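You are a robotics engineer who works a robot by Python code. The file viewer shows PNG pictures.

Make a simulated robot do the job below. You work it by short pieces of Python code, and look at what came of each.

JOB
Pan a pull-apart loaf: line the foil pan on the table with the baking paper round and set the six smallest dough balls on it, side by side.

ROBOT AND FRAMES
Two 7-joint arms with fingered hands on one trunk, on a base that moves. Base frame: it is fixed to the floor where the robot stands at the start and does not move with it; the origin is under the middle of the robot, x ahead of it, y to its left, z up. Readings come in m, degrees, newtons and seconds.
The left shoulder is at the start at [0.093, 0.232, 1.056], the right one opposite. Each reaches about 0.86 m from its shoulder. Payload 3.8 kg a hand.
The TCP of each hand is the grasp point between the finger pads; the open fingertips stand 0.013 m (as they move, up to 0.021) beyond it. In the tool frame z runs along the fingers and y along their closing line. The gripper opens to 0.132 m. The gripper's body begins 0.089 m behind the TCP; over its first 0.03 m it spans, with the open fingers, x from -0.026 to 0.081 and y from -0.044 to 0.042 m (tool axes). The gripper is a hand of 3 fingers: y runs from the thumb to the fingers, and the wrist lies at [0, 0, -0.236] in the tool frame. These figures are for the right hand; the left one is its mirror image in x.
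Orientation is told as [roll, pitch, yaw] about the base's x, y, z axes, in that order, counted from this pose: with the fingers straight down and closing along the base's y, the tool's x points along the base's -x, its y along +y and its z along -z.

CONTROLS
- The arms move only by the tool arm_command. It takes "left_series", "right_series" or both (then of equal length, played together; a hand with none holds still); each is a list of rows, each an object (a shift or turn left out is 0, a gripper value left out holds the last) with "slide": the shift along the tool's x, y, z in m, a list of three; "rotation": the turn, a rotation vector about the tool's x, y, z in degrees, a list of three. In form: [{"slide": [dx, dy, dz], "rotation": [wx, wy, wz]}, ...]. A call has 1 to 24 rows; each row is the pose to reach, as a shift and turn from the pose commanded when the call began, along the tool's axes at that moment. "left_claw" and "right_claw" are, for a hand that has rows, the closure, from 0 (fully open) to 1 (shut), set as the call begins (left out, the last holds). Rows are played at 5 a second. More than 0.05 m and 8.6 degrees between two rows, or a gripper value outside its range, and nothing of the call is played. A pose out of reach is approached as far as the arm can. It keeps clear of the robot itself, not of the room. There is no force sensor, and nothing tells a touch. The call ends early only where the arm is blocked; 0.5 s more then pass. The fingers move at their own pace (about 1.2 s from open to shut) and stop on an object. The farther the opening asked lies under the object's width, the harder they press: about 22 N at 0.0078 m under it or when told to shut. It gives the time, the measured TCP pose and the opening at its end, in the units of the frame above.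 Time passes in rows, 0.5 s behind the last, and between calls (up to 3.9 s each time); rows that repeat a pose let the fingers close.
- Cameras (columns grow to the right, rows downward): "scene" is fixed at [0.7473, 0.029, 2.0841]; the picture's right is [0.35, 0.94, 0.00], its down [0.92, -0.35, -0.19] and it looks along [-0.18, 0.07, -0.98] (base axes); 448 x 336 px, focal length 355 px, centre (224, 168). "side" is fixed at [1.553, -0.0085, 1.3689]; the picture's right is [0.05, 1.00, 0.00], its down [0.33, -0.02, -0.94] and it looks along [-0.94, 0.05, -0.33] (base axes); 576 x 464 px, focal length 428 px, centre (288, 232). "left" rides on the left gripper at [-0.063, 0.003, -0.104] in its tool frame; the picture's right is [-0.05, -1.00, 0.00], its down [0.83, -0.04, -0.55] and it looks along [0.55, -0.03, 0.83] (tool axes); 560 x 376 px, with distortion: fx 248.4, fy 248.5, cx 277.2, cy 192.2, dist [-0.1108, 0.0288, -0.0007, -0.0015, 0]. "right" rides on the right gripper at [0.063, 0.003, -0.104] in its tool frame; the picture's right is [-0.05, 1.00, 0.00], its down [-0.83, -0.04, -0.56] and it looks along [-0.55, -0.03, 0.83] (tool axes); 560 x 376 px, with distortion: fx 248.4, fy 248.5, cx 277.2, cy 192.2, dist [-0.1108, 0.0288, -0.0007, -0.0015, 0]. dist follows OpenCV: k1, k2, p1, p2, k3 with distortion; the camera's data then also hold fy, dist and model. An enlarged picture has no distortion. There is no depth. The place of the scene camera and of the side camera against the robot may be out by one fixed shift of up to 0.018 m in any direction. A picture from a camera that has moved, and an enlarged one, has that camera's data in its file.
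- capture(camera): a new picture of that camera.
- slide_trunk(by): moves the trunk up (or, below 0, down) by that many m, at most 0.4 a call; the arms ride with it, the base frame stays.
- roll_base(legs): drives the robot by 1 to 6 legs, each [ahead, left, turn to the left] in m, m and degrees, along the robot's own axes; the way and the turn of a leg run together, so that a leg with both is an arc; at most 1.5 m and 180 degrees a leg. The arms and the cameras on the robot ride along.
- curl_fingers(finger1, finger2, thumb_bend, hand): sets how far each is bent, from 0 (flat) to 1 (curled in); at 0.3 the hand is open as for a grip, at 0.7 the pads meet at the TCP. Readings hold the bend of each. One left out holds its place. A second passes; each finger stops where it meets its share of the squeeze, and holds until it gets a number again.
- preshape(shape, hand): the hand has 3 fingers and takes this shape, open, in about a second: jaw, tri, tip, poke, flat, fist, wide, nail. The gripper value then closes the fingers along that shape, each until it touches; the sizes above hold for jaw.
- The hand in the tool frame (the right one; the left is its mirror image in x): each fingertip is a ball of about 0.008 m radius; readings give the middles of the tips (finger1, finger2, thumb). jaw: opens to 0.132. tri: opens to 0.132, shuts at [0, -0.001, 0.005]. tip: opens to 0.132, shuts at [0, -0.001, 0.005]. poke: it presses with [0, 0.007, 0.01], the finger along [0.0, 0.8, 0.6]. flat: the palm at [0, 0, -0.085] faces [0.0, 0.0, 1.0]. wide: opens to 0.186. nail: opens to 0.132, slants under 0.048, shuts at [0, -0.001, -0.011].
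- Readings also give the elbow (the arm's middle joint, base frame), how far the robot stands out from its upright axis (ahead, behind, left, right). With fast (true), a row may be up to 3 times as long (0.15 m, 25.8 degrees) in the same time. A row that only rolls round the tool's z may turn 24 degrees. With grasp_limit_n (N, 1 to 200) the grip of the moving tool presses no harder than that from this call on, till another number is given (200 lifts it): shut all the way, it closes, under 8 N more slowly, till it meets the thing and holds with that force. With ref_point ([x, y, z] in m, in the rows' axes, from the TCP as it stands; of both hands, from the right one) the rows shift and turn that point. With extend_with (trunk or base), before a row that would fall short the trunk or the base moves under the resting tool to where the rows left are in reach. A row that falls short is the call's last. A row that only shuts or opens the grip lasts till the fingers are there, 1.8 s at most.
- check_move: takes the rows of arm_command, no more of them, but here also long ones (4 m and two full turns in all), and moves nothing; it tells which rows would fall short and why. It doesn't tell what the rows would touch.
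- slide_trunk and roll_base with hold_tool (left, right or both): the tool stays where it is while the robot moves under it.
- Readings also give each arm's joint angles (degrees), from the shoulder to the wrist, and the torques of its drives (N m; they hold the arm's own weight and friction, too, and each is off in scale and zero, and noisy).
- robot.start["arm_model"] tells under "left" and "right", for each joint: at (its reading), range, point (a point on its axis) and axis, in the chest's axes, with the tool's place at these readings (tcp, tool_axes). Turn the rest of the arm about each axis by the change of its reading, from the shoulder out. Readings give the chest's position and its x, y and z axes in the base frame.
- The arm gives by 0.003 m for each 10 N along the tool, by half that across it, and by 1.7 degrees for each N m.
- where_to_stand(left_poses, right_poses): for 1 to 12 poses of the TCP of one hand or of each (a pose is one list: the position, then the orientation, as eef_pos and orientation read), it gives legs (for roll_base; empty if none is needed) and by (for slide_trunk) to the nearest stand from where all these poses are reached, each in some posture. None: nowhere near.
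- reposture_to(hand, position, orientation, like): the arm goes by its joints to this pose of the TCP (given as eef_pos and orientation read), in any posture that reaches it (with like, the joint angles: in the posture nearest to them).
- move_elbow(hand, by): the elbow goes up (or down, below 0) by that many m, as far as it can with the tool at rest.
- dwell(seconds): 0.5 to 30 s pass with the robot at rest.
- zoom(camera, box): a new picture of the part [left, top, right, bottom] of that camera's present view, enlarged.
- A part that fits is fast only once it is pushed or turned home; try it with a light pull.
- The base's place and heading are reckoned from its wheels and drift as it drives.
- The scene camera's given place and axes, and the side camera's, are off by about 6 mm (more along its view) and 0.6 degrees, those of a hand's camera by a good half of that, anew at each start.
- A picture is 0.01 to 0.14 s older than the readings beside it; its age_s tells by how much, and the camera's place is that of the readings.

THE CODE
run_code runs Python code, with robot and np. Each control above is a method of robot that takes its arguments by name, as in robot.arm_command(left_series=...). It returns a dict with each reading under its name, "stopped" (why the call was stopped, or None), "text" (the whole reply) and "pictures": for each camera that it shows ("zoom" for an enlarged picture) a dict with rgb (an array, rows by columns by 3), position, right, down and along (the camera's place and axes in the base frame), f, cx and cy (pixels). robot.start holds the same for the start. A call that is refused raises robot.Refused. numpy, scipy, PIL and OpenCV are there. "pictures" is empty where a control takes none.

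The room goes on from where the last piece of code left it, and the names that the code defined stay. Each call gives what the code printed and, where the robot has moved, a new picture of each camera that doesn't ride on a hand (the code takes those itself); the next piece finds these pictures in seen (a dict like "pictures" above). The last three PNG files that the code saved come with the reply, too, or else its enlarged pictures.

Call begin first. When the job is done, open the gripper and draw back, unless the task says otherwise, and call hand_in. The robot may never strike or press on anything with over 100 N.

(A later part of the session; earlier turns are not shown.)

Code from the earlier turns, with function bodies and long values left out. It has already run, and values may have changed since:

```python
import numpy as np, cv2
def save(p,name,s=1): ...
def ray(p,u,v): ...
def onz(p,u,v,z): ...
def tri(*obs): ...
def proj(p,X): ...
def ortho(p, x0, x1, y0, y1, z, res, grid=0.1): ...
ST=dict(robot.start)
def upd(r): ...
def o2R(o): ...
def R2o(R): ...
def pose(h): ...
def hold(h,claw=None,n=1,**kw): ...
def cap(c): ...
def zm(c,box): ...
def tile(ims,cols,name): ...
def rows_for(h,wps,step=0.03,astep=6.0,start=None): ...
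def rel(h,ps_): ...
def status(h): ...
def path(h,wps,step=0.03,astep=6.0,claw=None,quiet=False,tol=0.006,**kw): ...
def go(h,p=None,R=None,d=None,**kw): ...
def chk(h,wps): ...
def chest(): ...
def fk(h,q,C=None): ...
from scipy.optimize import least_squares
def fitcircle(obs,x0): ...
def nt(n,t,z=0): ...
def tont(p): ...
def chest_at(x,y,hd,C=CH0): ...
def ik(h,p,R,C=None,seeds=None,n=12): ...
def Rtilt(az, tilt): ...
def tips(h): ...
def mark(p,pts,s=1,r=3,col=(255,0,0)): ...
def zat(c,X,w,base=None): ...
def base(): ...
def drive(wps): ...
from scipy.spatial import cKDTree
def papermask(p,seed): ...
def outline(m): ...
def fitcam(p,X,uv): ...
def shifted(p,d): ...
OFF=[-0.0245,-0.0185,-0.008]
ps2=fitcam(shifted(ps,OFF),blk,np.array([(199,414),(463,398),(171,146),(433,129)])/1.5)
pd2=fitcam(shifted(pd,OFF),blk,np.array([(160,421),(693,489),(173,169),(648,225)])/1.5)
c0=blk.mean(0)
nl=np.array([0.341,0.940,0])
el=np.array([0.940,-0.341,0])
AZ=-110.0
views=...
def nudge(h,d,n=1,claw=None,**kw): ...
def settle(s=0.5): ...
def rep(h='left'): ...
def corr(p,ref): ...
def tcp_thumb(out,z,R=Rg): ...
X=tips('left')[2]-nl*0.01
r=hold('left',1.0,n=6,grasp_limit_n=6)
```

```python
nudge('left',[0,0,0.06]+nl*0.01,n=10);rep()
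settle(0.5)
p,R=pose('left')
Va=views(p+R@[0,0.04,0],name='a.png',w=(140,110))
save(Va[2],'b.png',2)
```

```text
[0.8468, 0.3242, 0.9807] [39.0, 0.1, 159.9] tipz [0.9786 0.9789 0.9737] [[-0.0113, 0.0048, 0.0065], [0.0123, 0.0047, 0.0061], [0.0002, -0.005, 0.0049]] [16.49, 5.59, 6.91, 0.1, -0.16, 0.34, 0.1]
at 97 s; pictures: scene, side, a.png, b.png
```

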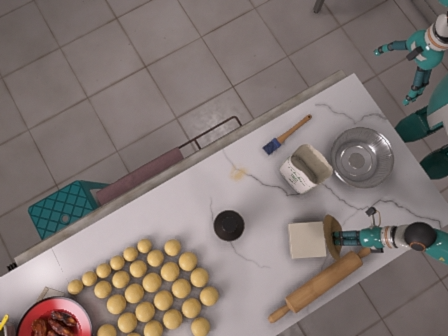

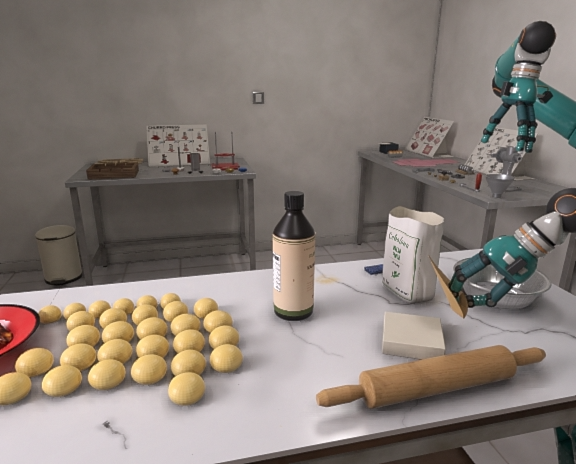

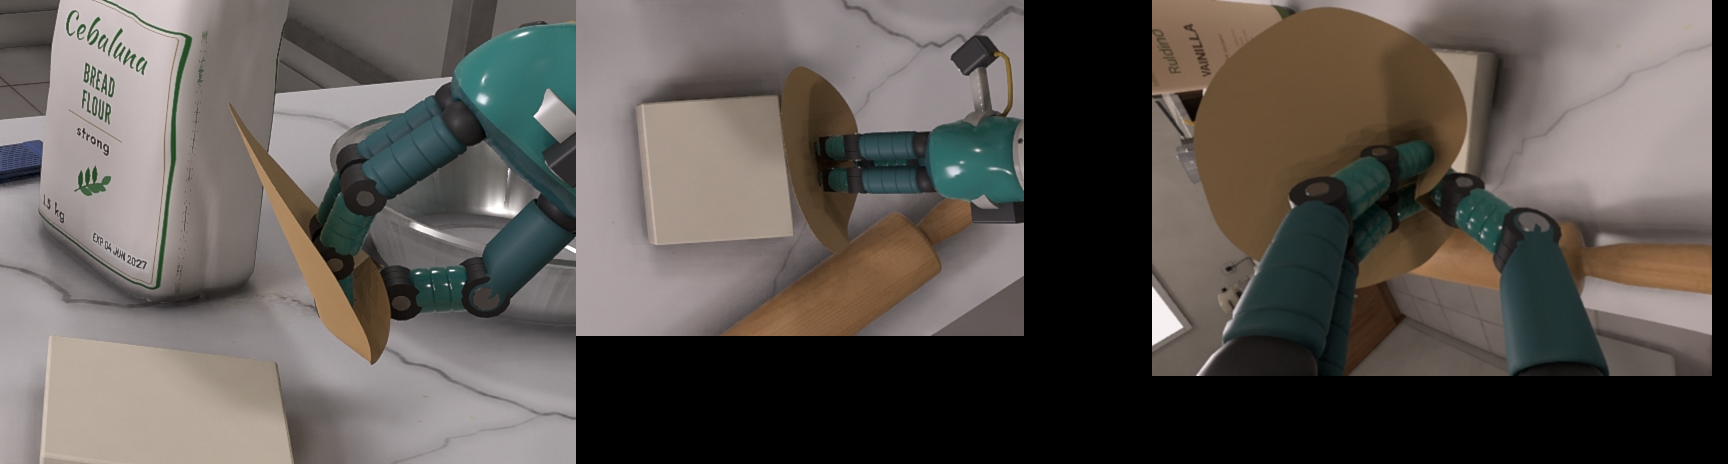

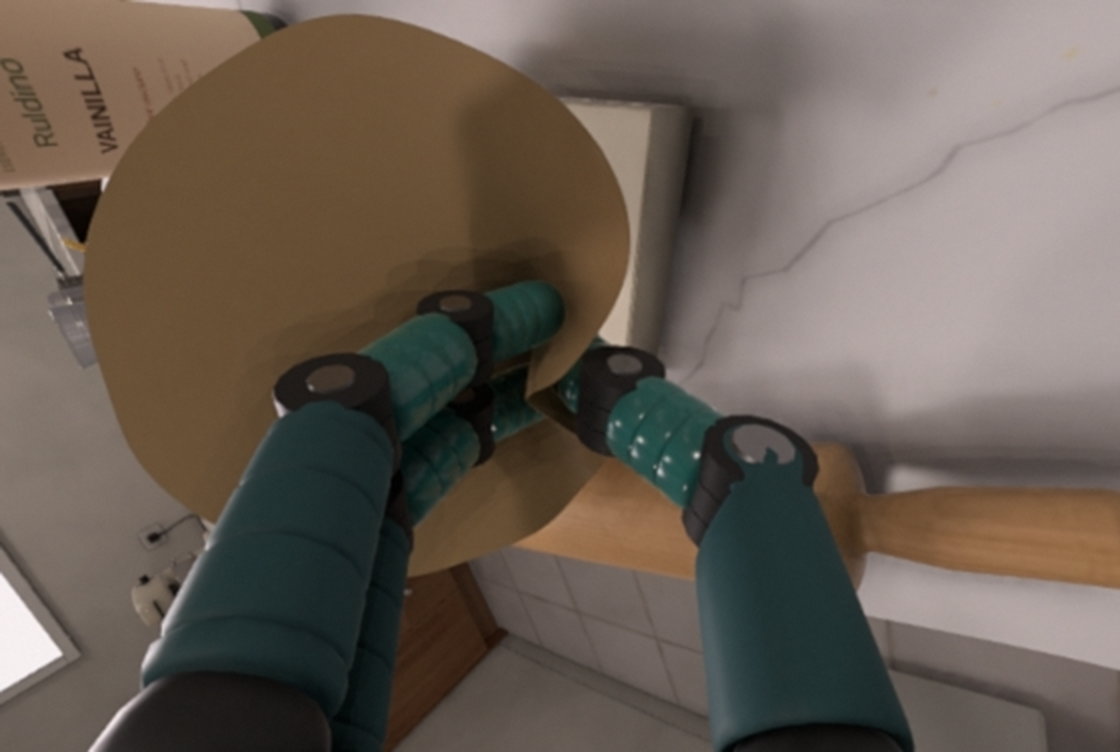

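```python
E1=cap('right')
wp=[([0.42,0.60,1.12],o2R([0,-5,-25]))]
c=chk('right',wp)
path('right',wp);settle()
E2=cap('right')
PAN=np.array([0.64,0.518,0.882])
e1=E1;e2=zat('right',PAN,200,E2)
save(E1,'a.png',2);save(e2,'b.png',1.6)
```

```text
every row is in reach
right fingertips at the last pose, as now bent (base frame): [[0.44, 0.674, 1.114], [0.462, 0.664, 1.117], [0.388, 0.534, 1.116]]
right pos [0.4193, 0.6028, 1.1208] ori [0.0, -4.7, -24.8] open 0.1315 q [101.8, 100.8, -67.7, 127.2, 118.7, -92.5, -97.2] elbow [0.1682, 0.7883, 1.3048]
at 100 s; pictures: scene, side, a.png, b.png
```

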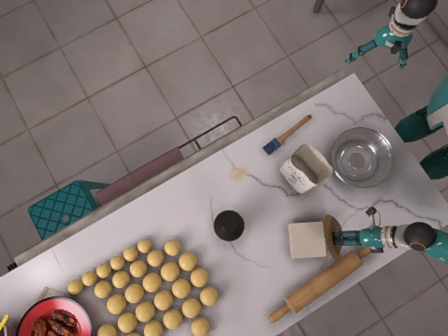

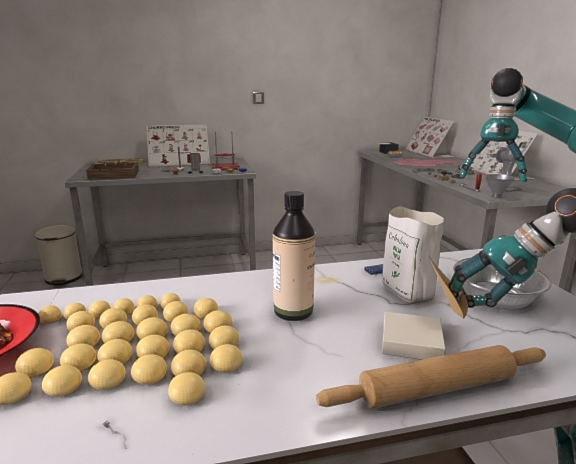

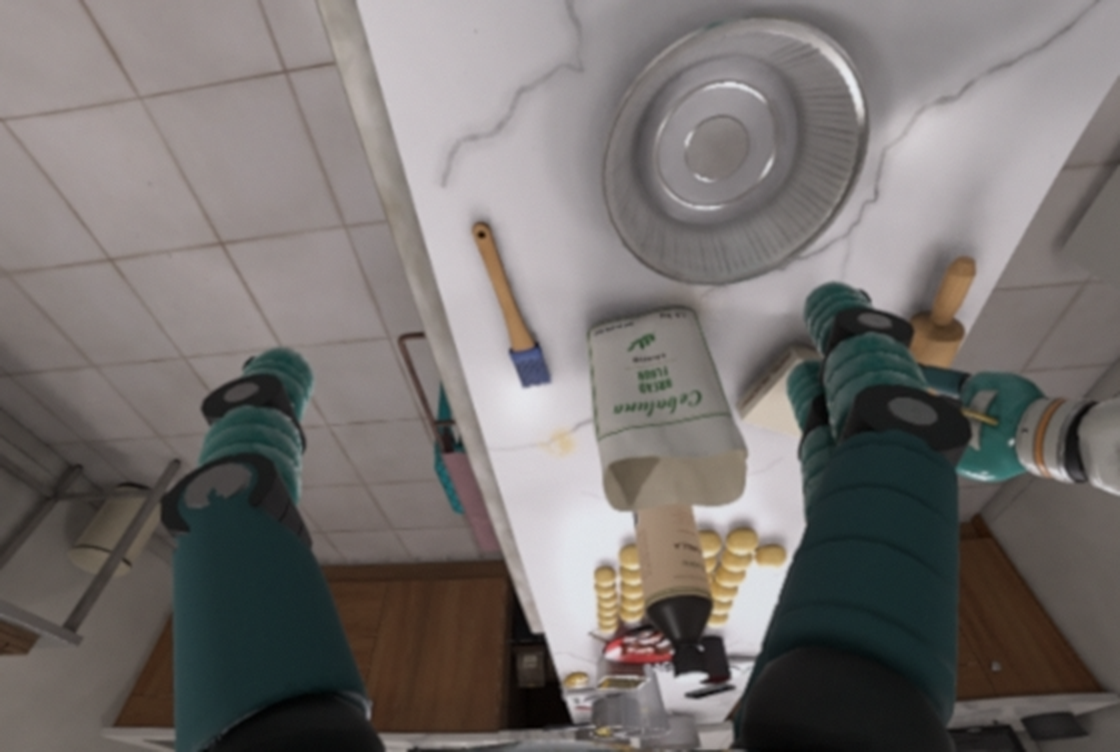

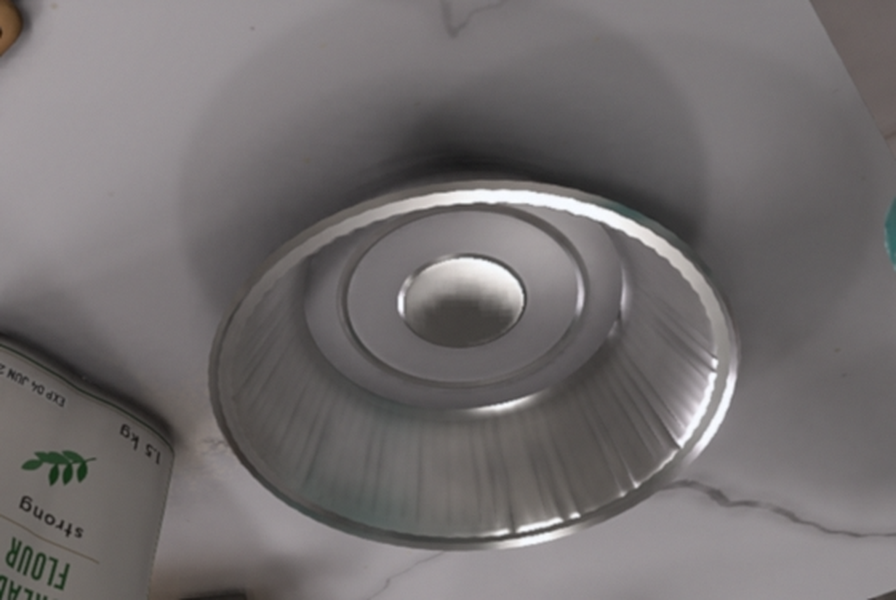

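```python
print(tri((E1,717/2,149/2),(e2,461/1.6,302/1.6)))
print(onz(E1,717/2,149/2,0.882),onz(e2,461/1.6,302/1.6,0.882))
r1=np.array([(603,180),(630,85),(700,28),(765,17),(840,48),(869,130),(840,215),(770,271),(710,285),(635,255)])/2
r2=np.array([(209,365),(250,280),(350,205),(480,179),(620,200),(710,268),(740,360),(690,470),(590,530),(470,549),(330,522),(240,450)])/1.6
print(fitcircle([(E1,r1),(e2,r2)],[.64,.52,.935,.1]))
```

```text
(array([0.6421, 0.5239, 0.8873]), [0.0007, 0.0007])
[0.64396738 0.52153113 0.882     ] [0.64659652 0.52286733 0.882     ]
(array([0.6422, 0.5256, 0.9393, 0.1003]), array([-0.0004,  0.0008, -0.0008, -0.0028, -0.0022, -0.0012,  0.0013,
        0.001 ,  0.0021,  0.0006,  0.0001, -0.0008,  0.0012,  0.0009,
        0.0018,  0.0003, -0.0003,  0.0021,  0.0023, -0.0005, -0.0024,
       -0.0033]))
at 100 s; pictures: none, as the robot has not moved
```

```python
PAN=np.array([0.643,0.524,0.883])
def at(rad,z,side=0): 
    P=PAN+nl*rad+el*side;P[2]=z;return P
wp=[([0.855,0.42,1.02],Rtilt(AZ,60)),([0.80,0.54,1.02],Rtilt(AZ,80)),(at(0.048,1.0),Rtilt(AZ,100))]
c=chk('left',wp+[(at(0.048,0.905),Rtilt(AZ,105))])
if 'every row is in reach' in c['text']:
    path('left',wp,step=0.015,astep=3);settle()
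    def views2(X,name='a.png',w=(130,110,200)):
        a=zat('side',np.array(X)-OFF,w[0]);b=zat('scene',np.array(X)-OFF,w[1]);c=cap('left');d=zat('right',X,w[2])
        tile([a,b,c,d],2,name);return a,b,c,d
    V=views2(at(0.0,0.96))
```

```text
every row is in reach
left fingertips at the last pose, as now bent (base frame): [[0.648, 0.57, 0.9], [0.67, 0.562, 0.9], [0.662, 0.575, 0.903]]
left pos [0.6616, 0.5686, 0.9993] ori [-9.7, 0.1, 159.9] open 0.0 q [108.1, 23.4, -81.3, 85.1, 109.8, -89.0, 56.4] elbow [0.9285, 0.6264, 1.2585]
at 106 s; pictures: scene, side, a.png
```

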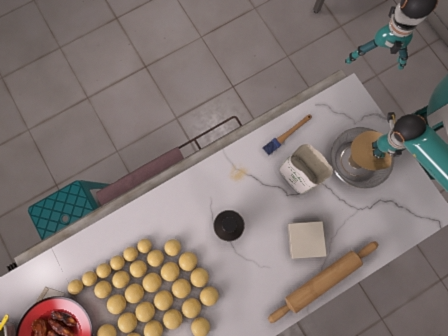

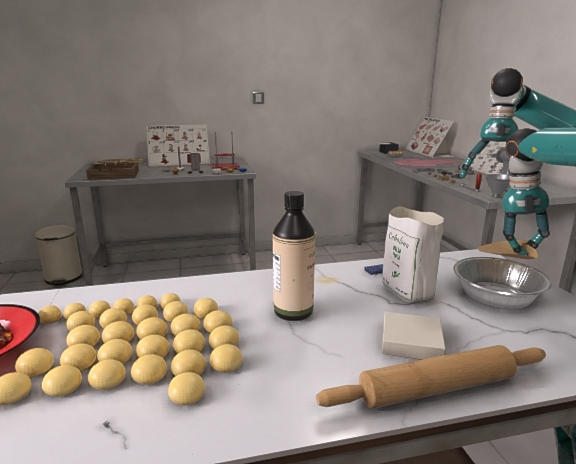

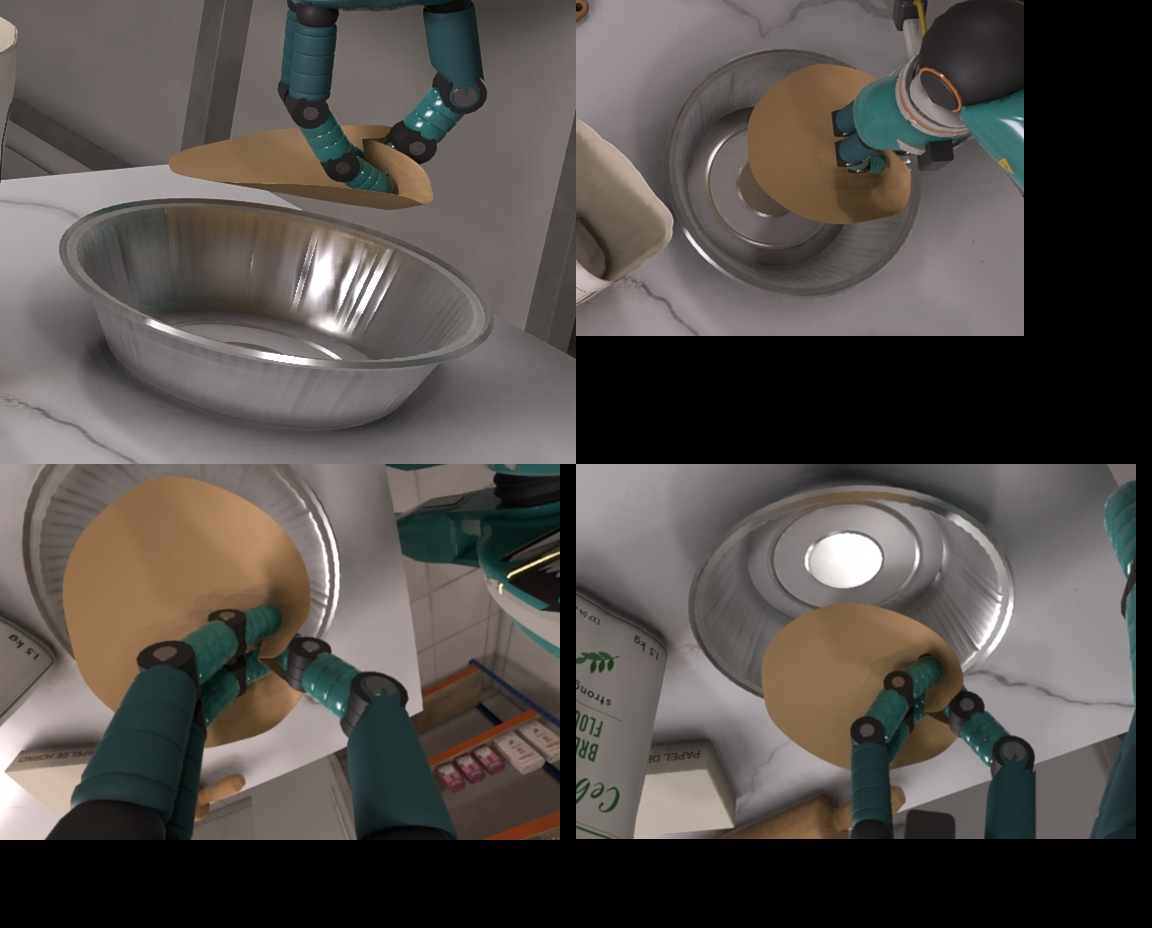

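```python
p,R=pose('left')
ce=p-nl*0.05+[0,0,-0.005]
cams=[corr(V[0],pd2),corr(V[1],ps2),V[2],V[3]]
seeds=[(250,160),(215,130),(140,110),(240,210)]
Ts=[cKDTree(outline(papermask(c_,s))) for c_,s in zip(cams,seeds)]
ce=p-nl*0.035
for th in range(-130,131,20):
    dv=-nl*np.cos(np.radians(th))+el*np.sin(np.radians(th));best=None
    for r_ in np.arange(0.04,0.09,0.001):
        zs=np.arange(0.965,1.03,0.001);X=np.array([[*(ce+dv*r_)[:2],z] for z in zs])
        e=0
        for k in (0,2,3): e=e+(Ts[k].query(proj(cams[k],X))[0]*np.linalg.norm(cams[k]['position']-ce)/cams[k]['f'])**2*(0.3 if k==0 else 1)
        i=e.argmin()
        if best is None or e[i]<best[0]:best=(e[i],r_,X[i])
    print(th,'r %.3f'%best[1],'dz %.3f'%(best[2][2]-p[2]),'err %.4f'%np.sqrt(best[0]))
```

```text
-130 r 0.041 dz -0.006 err 0.0080
-110 r 0.064 dz -0.003 err 0.0041
-90 r 0.069 dz -0.007 err 0.0017
-70 r 0.068 dz -0.014 err 0.0012
-50 r 0.067 dz -0.018 err 0.0009
-30 r 0.066 dz -0.017 err 0.0034
-10 r 0.063 dz -0.010 err 0.0045
10 r 0.063 dz -0.005 err 0.0021
30 r 0.063 dz -0.002 err 0.0007
50 r 0.067 dz -0.004 err 0.0145
70 r 0.040 dz -0.025 err 0.0253
90 r 0.040 dz -0.032 err 0.0288
110 r 0.040 dz -0.034 err 0.0329
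130 r 0.040 dz -0.034 err 0.0320
at 106 s; pictures: none, as the robot has not moved
```

```python
path('left',[(at(0.032,0.97),Rtilt(AZ,101))],step=0.012,astep=3)
path('left',[(at(0.032,0.912),Rtilt(AZ,101))],step=0.008,astep=3);settle();rep()
V=views2(at(0.0,0.90),w=(130,90,160))
```

```text
left pos [0.6499, 0.5528, 0.9694] ori [-10.8, 0.0, 159.9] open 0.0 q [105.7, 19.3, -82.8, 78.5, 108.1, -88.7, 53.0] elbow [0.9107, 0.6242, 1.2405]
left pos [0.6557, 0.5545, 0.9109] ori [-10.8, 0.0, 159.9] open 0.0 q [101.3, 17.9, -86.8, 78.9, 104.3, -83.5, 53.0] elbow [0.9163, 0.6235, 1.209]
[0.6558, 0.5543, 0.9114] [-11.2, 0.1, 160.3] tipz [0.9041 0.9045 0.9064] [[-0.0113, 0.0048, 0.0065], [0.0123, 0.0047, 0.0061], [-0.0002, -0.0038, 0.0059]] [15.07, 4.65, 6.01, 0.33, 0.24, -0.19, 0.11]
at 109 s; pictures: scene, side, a.png
```

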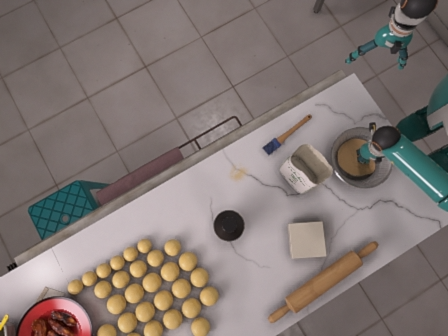

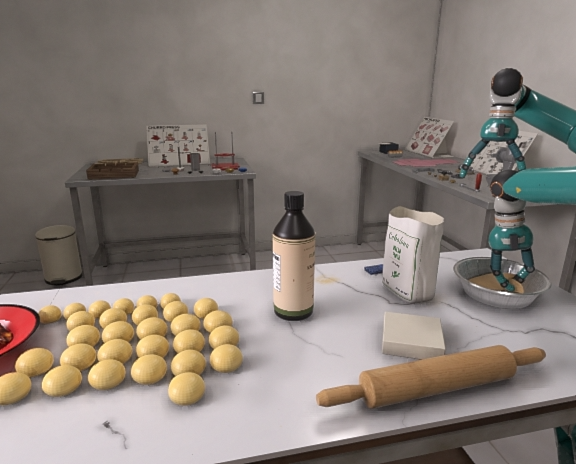

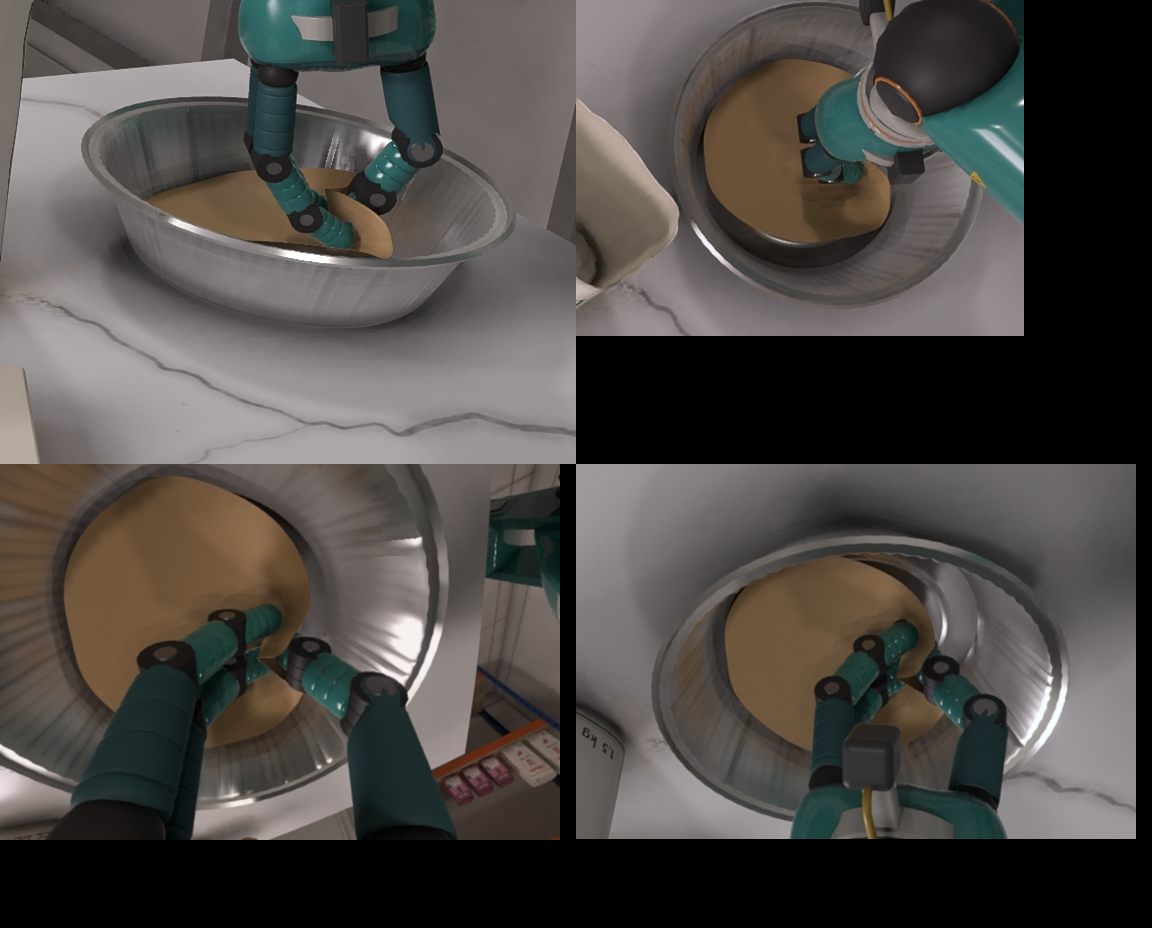

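```python
im=mark(V[2],[PAN+[0.101*np.cos(a),0.101*np.sin(a),0.054] for a in np.linspace(0,6.28,60)],2,r=2)
im=mark((V[2],im),[PAN+[0.069*np.cos(a),0.069*np.sin(a),0.0] for a in np.linspace(0,6.28,60)],2,r=2,col=(0,255,0));im.save('a.png')
r3=np.array([(447,590),(437,500),(430,690),(380,765),(300,800),(200,808),(70,790),(0,762)])-[0,464]
print(fitcircle([(V[2],r3)],[.64,.52,.935,.1]))
for z in (0.932,0.935,0.938):
    P=np.array([onz(V[2],u,v,z) for u,v in r3]);s=least_squares(lambda x:np.hypot(P[:,0]-x[0],P[:,1]-x[1])-x[2],[.64,.52,.1]);print('rim',z,s.x.round(4),np.abs(s.fun).max().round(4))
```

```text
(array([ 0.5886,  0.5554,  1.0121, -0.    ]), array([0., 0., 0., 0., 0., 0., 0., 0.]))
rim 0.932 [0.6676 0.5312 0.1072] 0.0126
rim 0.935 [0.6646 0.5321 0.1032] 0.0122
rim 0.938 [0.6616 0.533  0.0991] 0.0117
at 109 s; pictures: a.png
```

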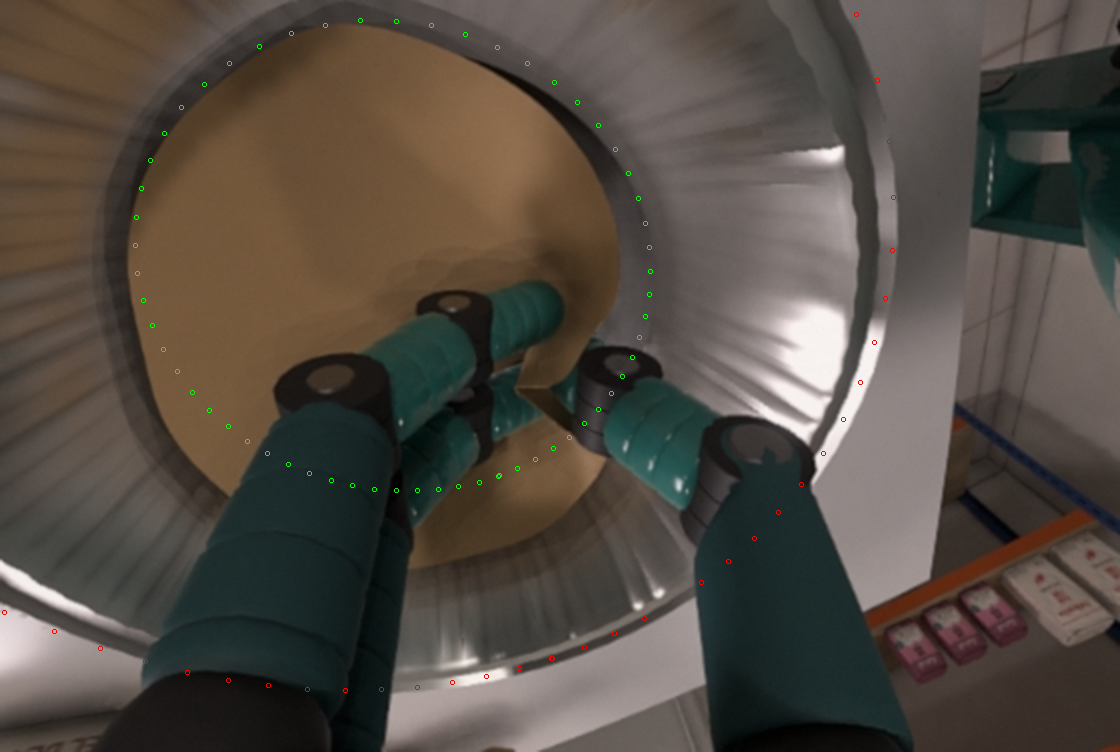

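```python
nudge('left',[0,0,-0.008],n=4);rep()
r=upd(robot.curl_fingers(thumb_bend=0.62,hand='left'));rep();print(r['left_bend'])
V=views2(at(0.0,0.90),w=(130,90,160),name='a.png')
r=upd(robot.curl_fingers(thumb_bend=0.53,hand='left'));rep();print(r['left_bend'],(tips('left')-PAN)@nl)
V=views2(at(0.0,0.90),w=(130,90,160),name='b.png')
```

```text
[0.6554, 0.5547, 0.9027] [-11.4, 0.2, 160.4] tipz [0.8953 0.8958 0.8977] [[-0.0113, 0.0048, 0.0065], [0.0123, 0.0047, 0.0061], [-0.0002, -0.0038, 0.0059]] [15.33, 4.41, 5.59, -0.05, 0.18, -0.11, 0.02]
[0.6553, 0.5546, 0.9031] [-11.2, 0.1, 160.3] tipz [0.9005 0.8996 0.9031] [[-0.0122, -0.0019, 0.003], [0.0126, -0.0003, 0.0036], [0.001, -0.0144, 0.0029]] [15.47, 4.94, 5.87, -0.08, 0.21, -0.16, 0.03]
[0.74, 0.74, 0.66]
[0.6552, 0.5546, 0.9031] [-11.2, 0.1, 160.3] tipz [0.9005 0.9011 0.9069] [[-0.0122, -0.0019, 0.003], [0.0119, -0.0022, 0.0025], [0.0003, -0.0365, 0.0034]] [15.37, 4.64, 5.73, 0.05, 0.25, -0.17, 0.03]
[0.74, 0.74, 0.54] [0.03531967 0.03561737 0.0693882 ]
at 114 s; pictures: scene, side, a.png, b.png
```

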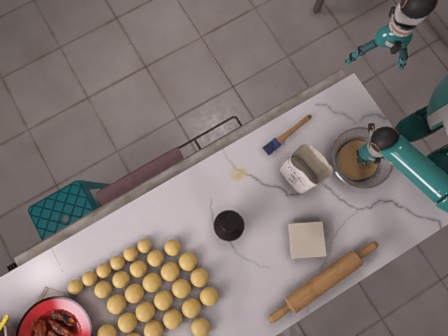

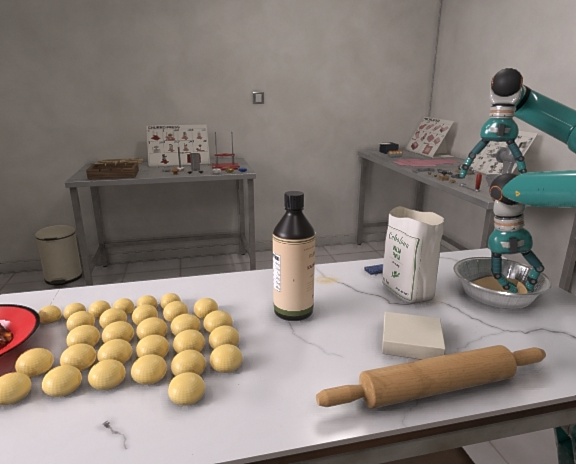

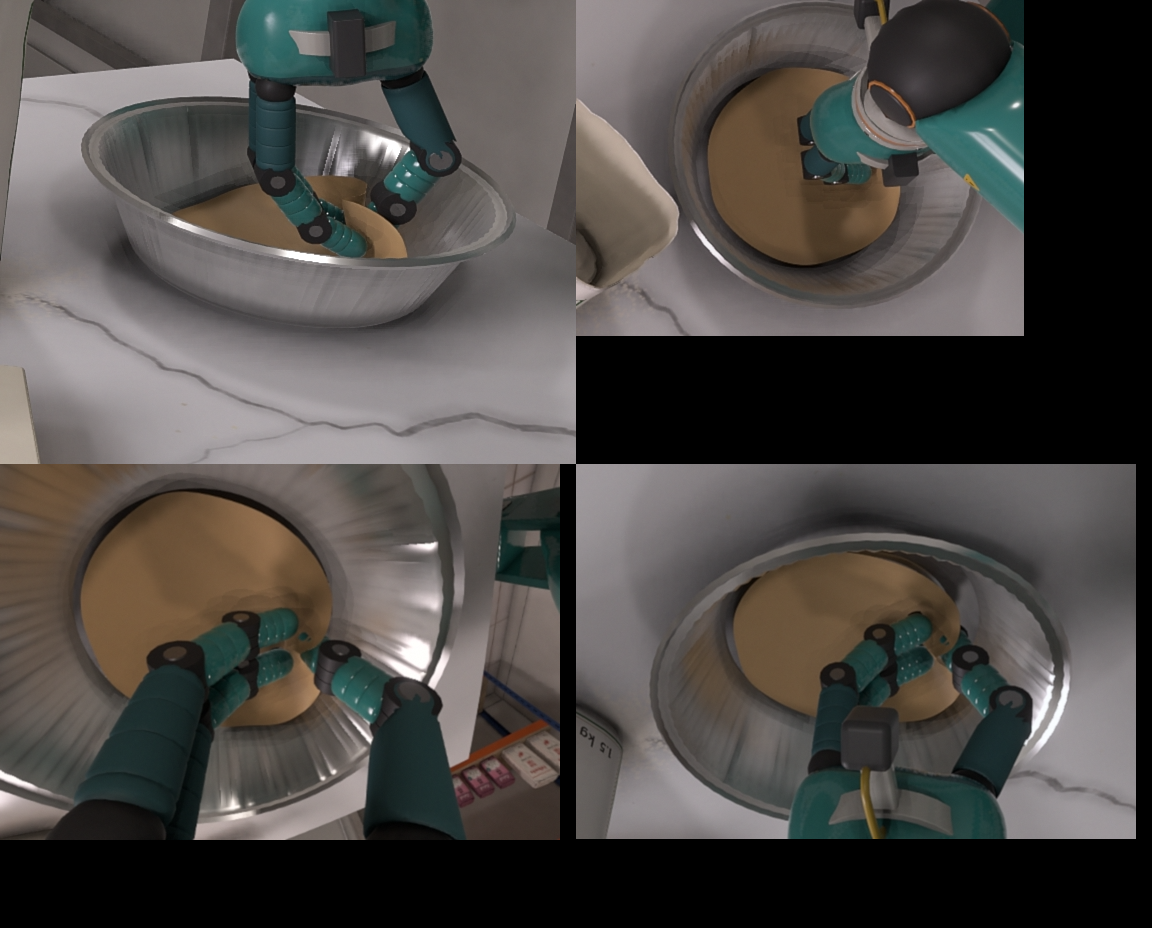

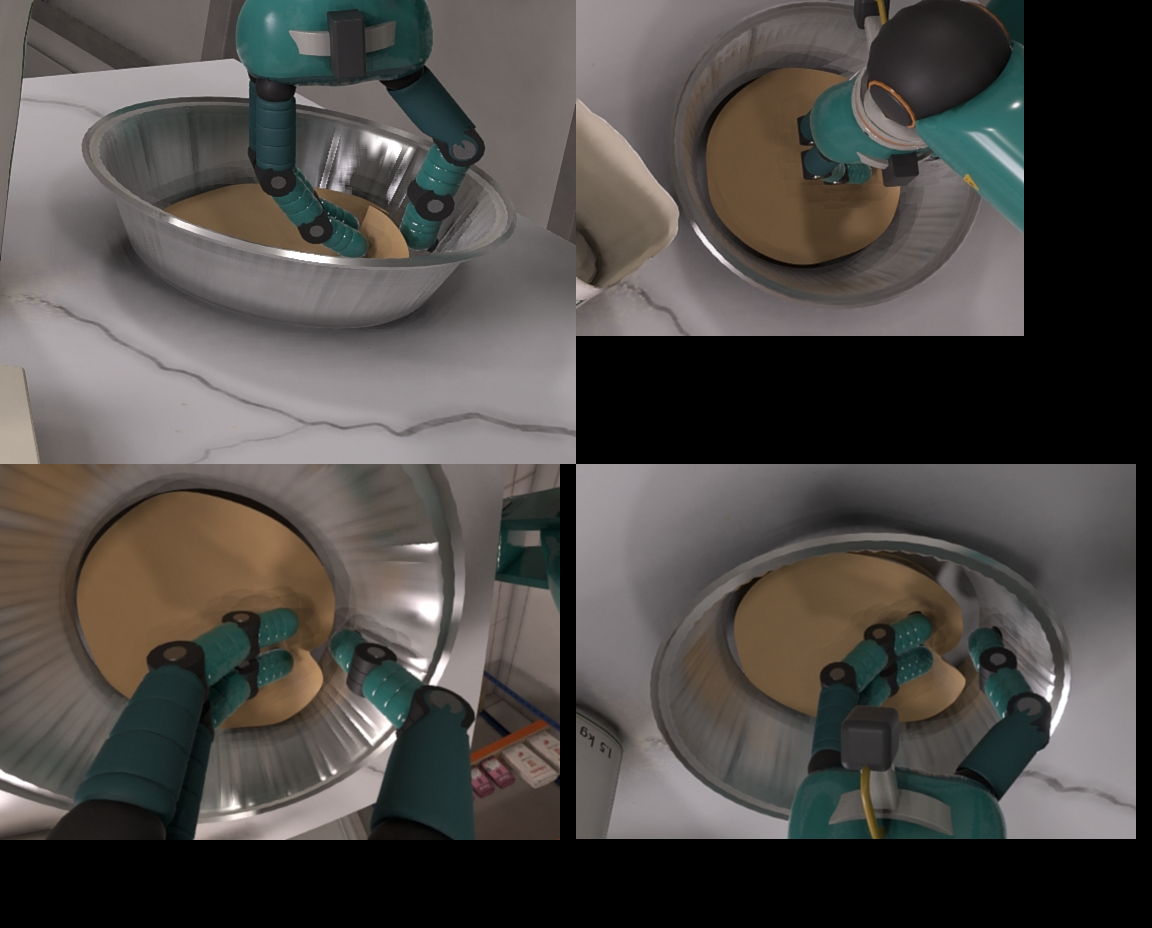

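```python
nudge('left',[0,0,0.012]-nl*0.012,n=4);rep()
nudge('left',[0,0,0.07],n=7);rep();settle(1.0)
V=views2(at(0.0,0.90),w=(130,90,160),name='a.png')
```

```text
[0.6516, 0.544, 0.9142] [-11.2, 0.1, 160.3] tipz [0.9116 0.9122 0.9172] [[-0.0122, -0.0019, 0.003], [0.0119, -0.0022, 0.0025], [0.0001, -0.0368, 0.0042]] [15.67, 4.57, 5.83, -0.09, 0.26, -0.22, 0.04]
[0.6508, 0.5444, 0.9844] [-11.2, 0.1, 160.2] tipz [0.9818 0.9824 0.9874] [[-0.0122, -0.0019, 0.003], [0.0119, -0.0022, 0.0025], [0.0001, -0.0368, 0.0042]] [15.94, 5.94, 5.97, -0.33, 0.24, -0.13, 0.1]
at 117 s; pictures: scene, side, a.png
```

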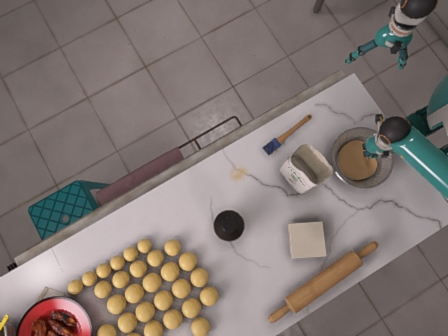

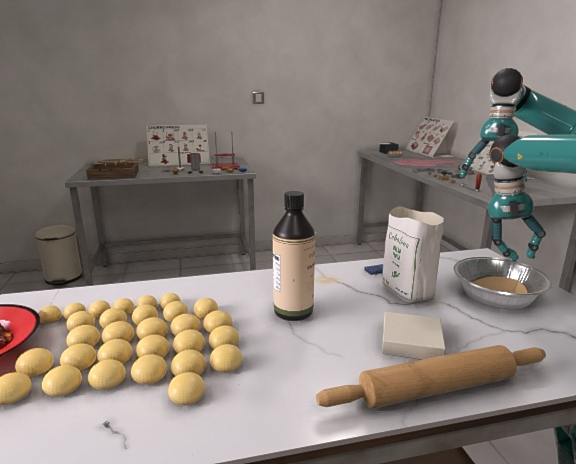

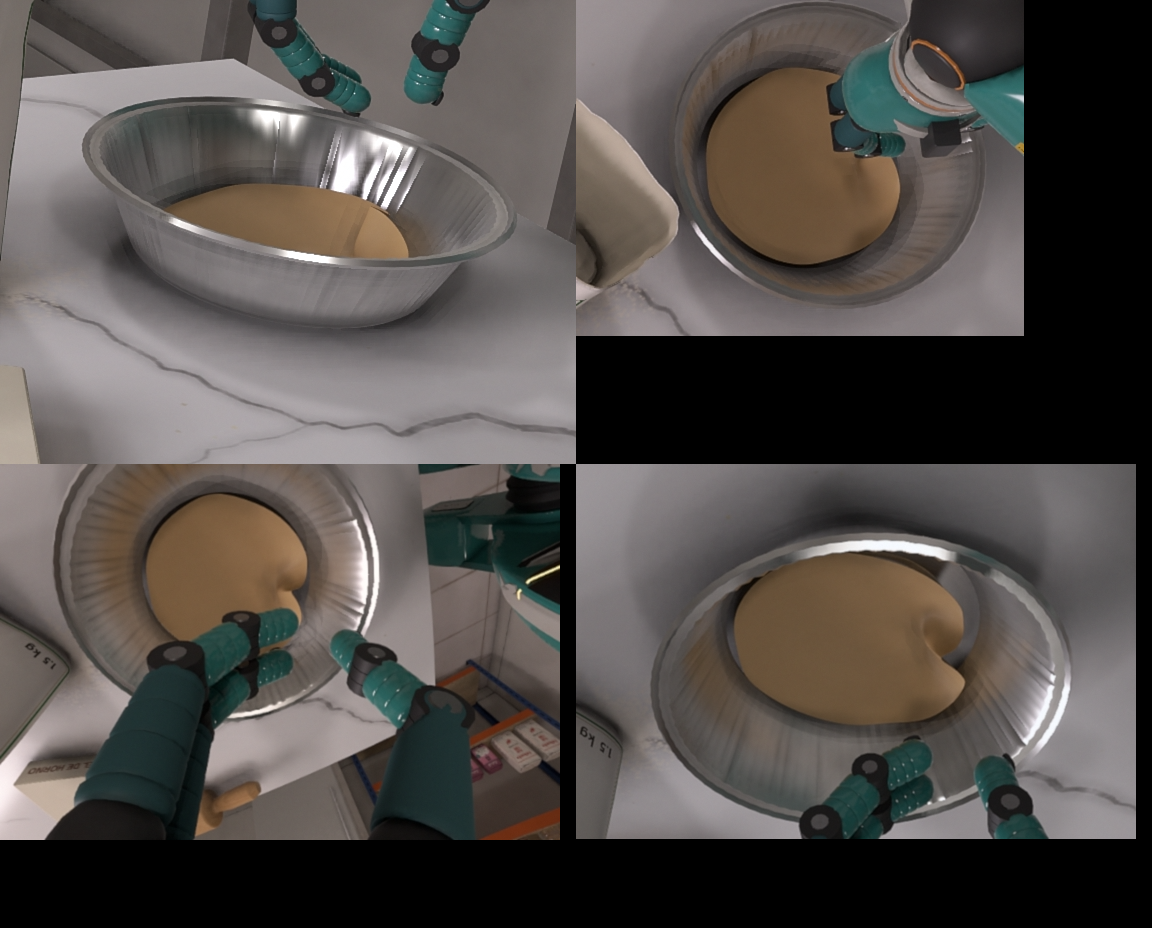

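```python
F1=zat('left',at(0.03,0.89),220,V[2]);F1r=zat('right',at(0.03,0.89),90)
wp=[(at(0.10,1.0,0.06),Rtilt(AZ,80))]
path('left',wp,step=0.02,astep=4);settle()
F2s=zat('scene',at(0.0,0.89)-OFF,62);F2d=zat('side',at(0.02,0.90)-OFF,70);F2l=cap('left')
save(F1,'a.png',1.5);save(F1r,'b.png',1.5);tile([F2s,F2d,F2l],3,'c.png')
```

```text
left pos [0.7333, 0.5973, 0.9984] ori [10.3, -0.5, 159.9] open 0.0213 q [107.5, 45.0, -82.7, 122.1, 91.2, -75.0, 74.2] elbow [1.0456, 0.6521, 1.2807]
at 120 s; pictures: scene, side, a.png, b.png, c.png
```

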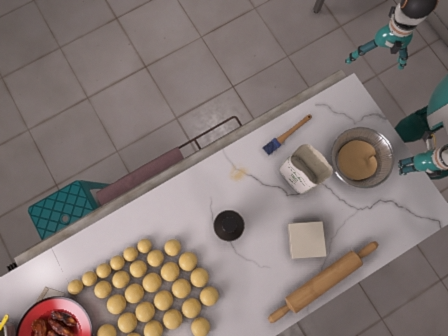

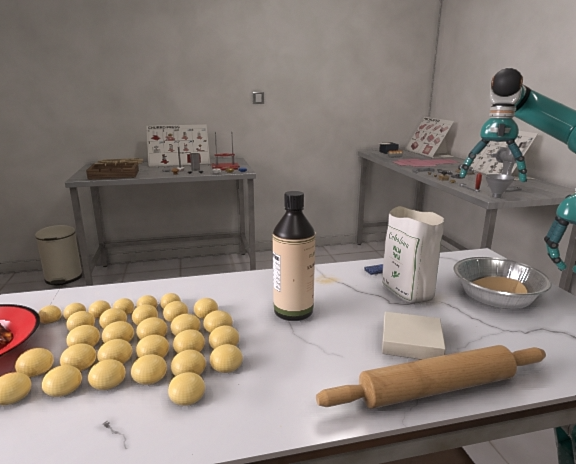

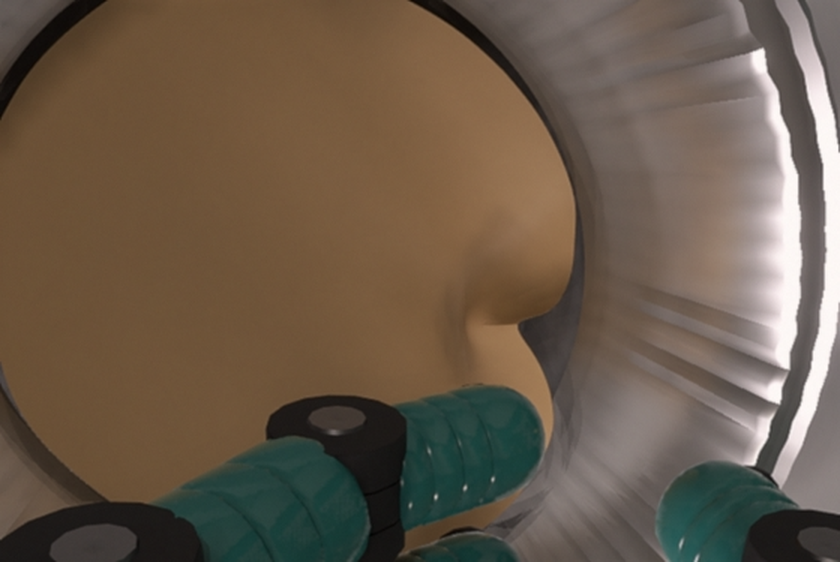

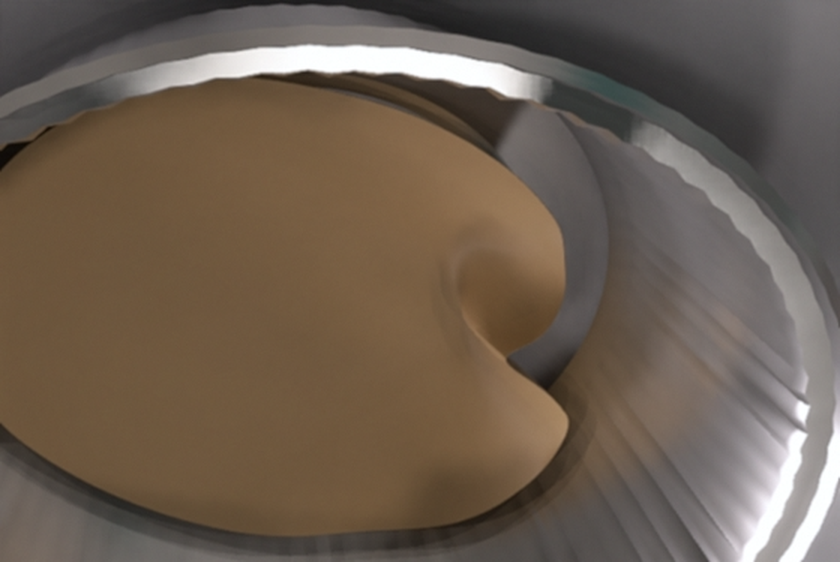

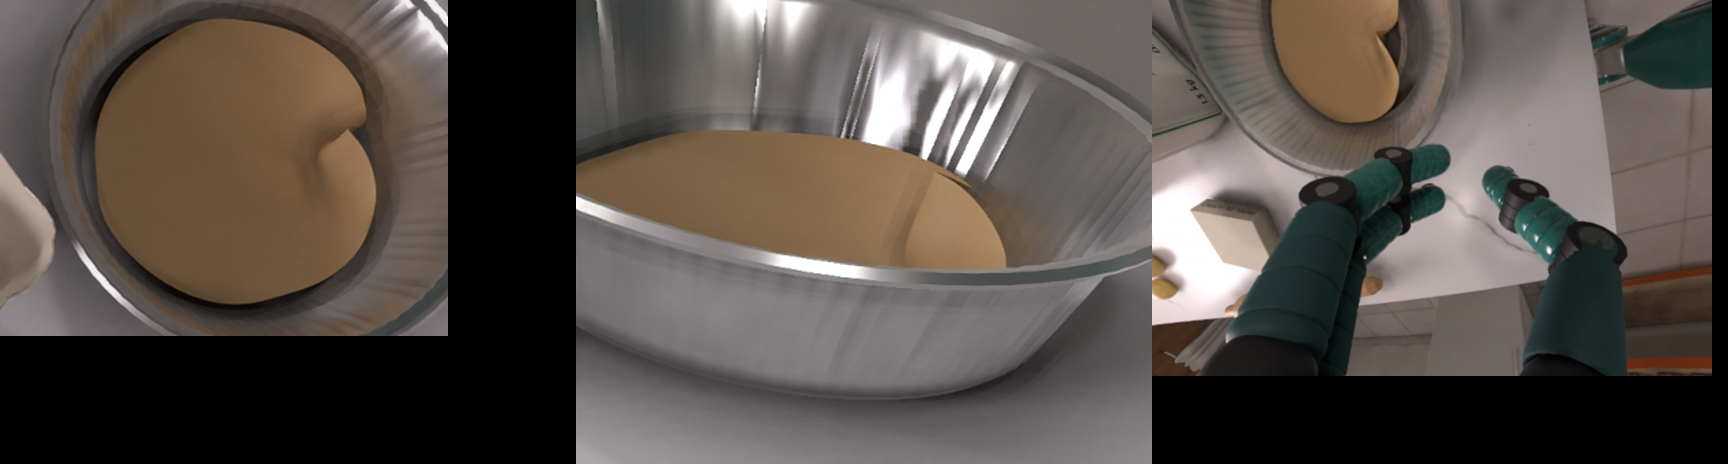

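```python
def rs(X): X=np.array(X)-PAN; return 'rad %.4f side %.4f h %.4f'%(X@nl,X@el,X[2])
X,e=tri((F1,520/1.5,323/1.5),(F1r,508/1.5,357/1.5),(F2l,1378-1152,33));print(rs(X),e)
X,e=tri((F1,520/1.5,323/1.5),(F2l,1378-1152,33));print(rs(X),e)
X,e=tri((F1,468/1.5,318/1.5),(F1r,462/1.5,305/1.5));print('inner end',rs(X),e)
F2z=zm('left',[100,0,290,135]);save(F2z,'a.png',1.6)
cams=[V[2],V[3],F2l,corr(F2s,ps2)]
seeds=[(220,90),(250,170),(170,50),(200,170)]
Ts=[cKDTree(outline(papermask(c_,s))) for c_,s in zip(cams,seeds)]
for th in range(-180,180,20):
    dv=nl*np.cos(np.radians(th))+el*np.sin(np.radians(th));best=None
    for r_ in np.arange(0.045,0.078,0.001):
        zs=np.arange(0.878,0.92,0.001);X=np.array([[*(PAN+dv*r_)[:2],z] for z in zs])
        e=0
        for k in (0,1,2): e=e+np.minimum(Ts[k].query(proj(cams[k],X))[0]*np.linalg.norm(cams[k]['position']-PAN)/cams[k]['f'],0.005)**2
        i=e.argmin()
        if best is None or e[i]<best[0]:best=(e[i],r_,X[i])
    print(th,'r %.3f'%best[1],'h %.3f'%(best[2][2]-PAN[2]),'err %.4f'%np.sqrt(best[0]))
```

```text
rad 0.0460 side -0.0016 h 0.0313 [0.0007, 0.002, 0.0013]
rad 0.0469 side -0.0018 h 0.0301 [0.0001, 0.0001]
inner end rad 0.0389 side 0.0028 h 0.0130 [0.0008, 0.0008]
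-180 r 0.062 h -0.001 err 0.0008
-160 r 0.061 h 0.001 err 0.0007
-140 r 0.060 h 0.005 err 0.0051
-120 r 0.059 h 0.008 err 0.0051
-100 r 0.062 h 0.016 err 0.0050
-80 r 0.061 h 0.017 err 0.0050
-60 r 0.062 h 0.022 err 0.0051
-40 r 0.062 h 0.027 err 0.0050
-20 r 0.059 h 0.034 err 0.0020
0 r 0.047 h 0.029 err 0.0007
20 r 0.054 h 0.010 err 0.0016
40 r 0.071 h 0.017 err 0.0050
60 r 0.073 h 0.013 err 0.0050
80 r 0.072 h 0.008 err 0.0050
100 r 0.072 h 0.005 err 0.0050
120 r 0.065 h 0.007 err 0.0050
140 r 0.071 h -0.004 err 0.0010
160 r 0.066 h -0.001 err 0.0004
at 120 s; pictures: a.png
```

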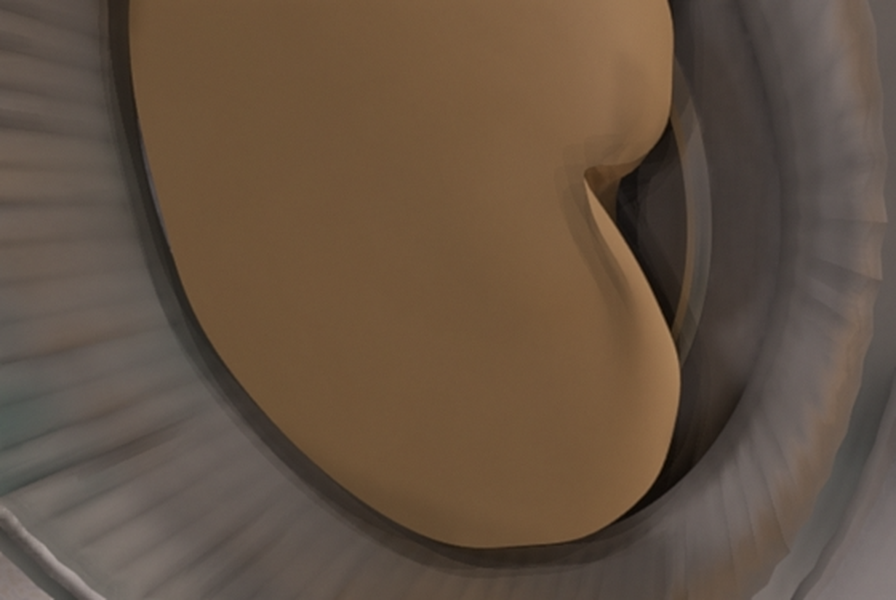

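```python
r=upd(robot.curl_fingers(finger1=0.52,finger2=0.52,thumb_bend=0.69,hand='left'));settle(1.5);print(ST['left_fingertips'],ST['left_bend'])
Ri=Rtilt(AZ,91)
ft=np.array(ST['left_fingertips']);
def tcp_t(rad,z,R,side=0.0): return at(rad,z,side)-R@np.array(ST['left_fingertips'])[2]
path('left',[(tcp_t(0.018,0.99,Ri),Ri)],step=0.02,astep=4)
path('left',[(tcp_t(0.018,0.905,Ri),Ri)],step=0.01);settle();rep();print([rs(t) for t in tips('left')])
V=views2(at(0.0,0.90),w=(110,90,130),name='a.png')
```

```text
[[-0.0111, 0.0169, 0.0046], [0.0124, 0.0166, 0.0047], [-0.0002, -0.011, 0.0042]] [0.65, 0.65, 0.69]
left pos [0.6471, 0.532, 0.9979] ori [-1.4, 0.2, 159.9] open 0.0334 q [109.1, 22.8, -82.2, 83.6, 103.9, -84.1, 55.9] elbow [0.9256, 0.6231, 1.2631]
left pos [0.6432, 0.5293, 0.9062] ori [-0.8, 0.2, 159.9] open 0.0345 q [102.1, 19.1, -88.0, 82.6, 96.6, -76.4, 56.8] elbow [0.9205, 0.6188, 1.2136]
[0.6436, 0.5292, 0.9062] [-0.8, 0.2, 159.9] tipz [0.9012 0.9008 0.9022] [[-0.0111, 0.0377, 0.0044], [0.0117, 0.0383, 0.0049], [-0.0002, -0.011, 0.0042]] [15.52, 5.27, 5.95, -0.02, 0.09, -0.06, 0.06]
['rad -0.0325 side -0.0124 h 0.0182', 'rad -0.0332 side 0.0104 h 0.0178', 'rad 0.0161 side -0.0014 h 0.0192']
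at 127 s; pictures: scene, side, a.png
```

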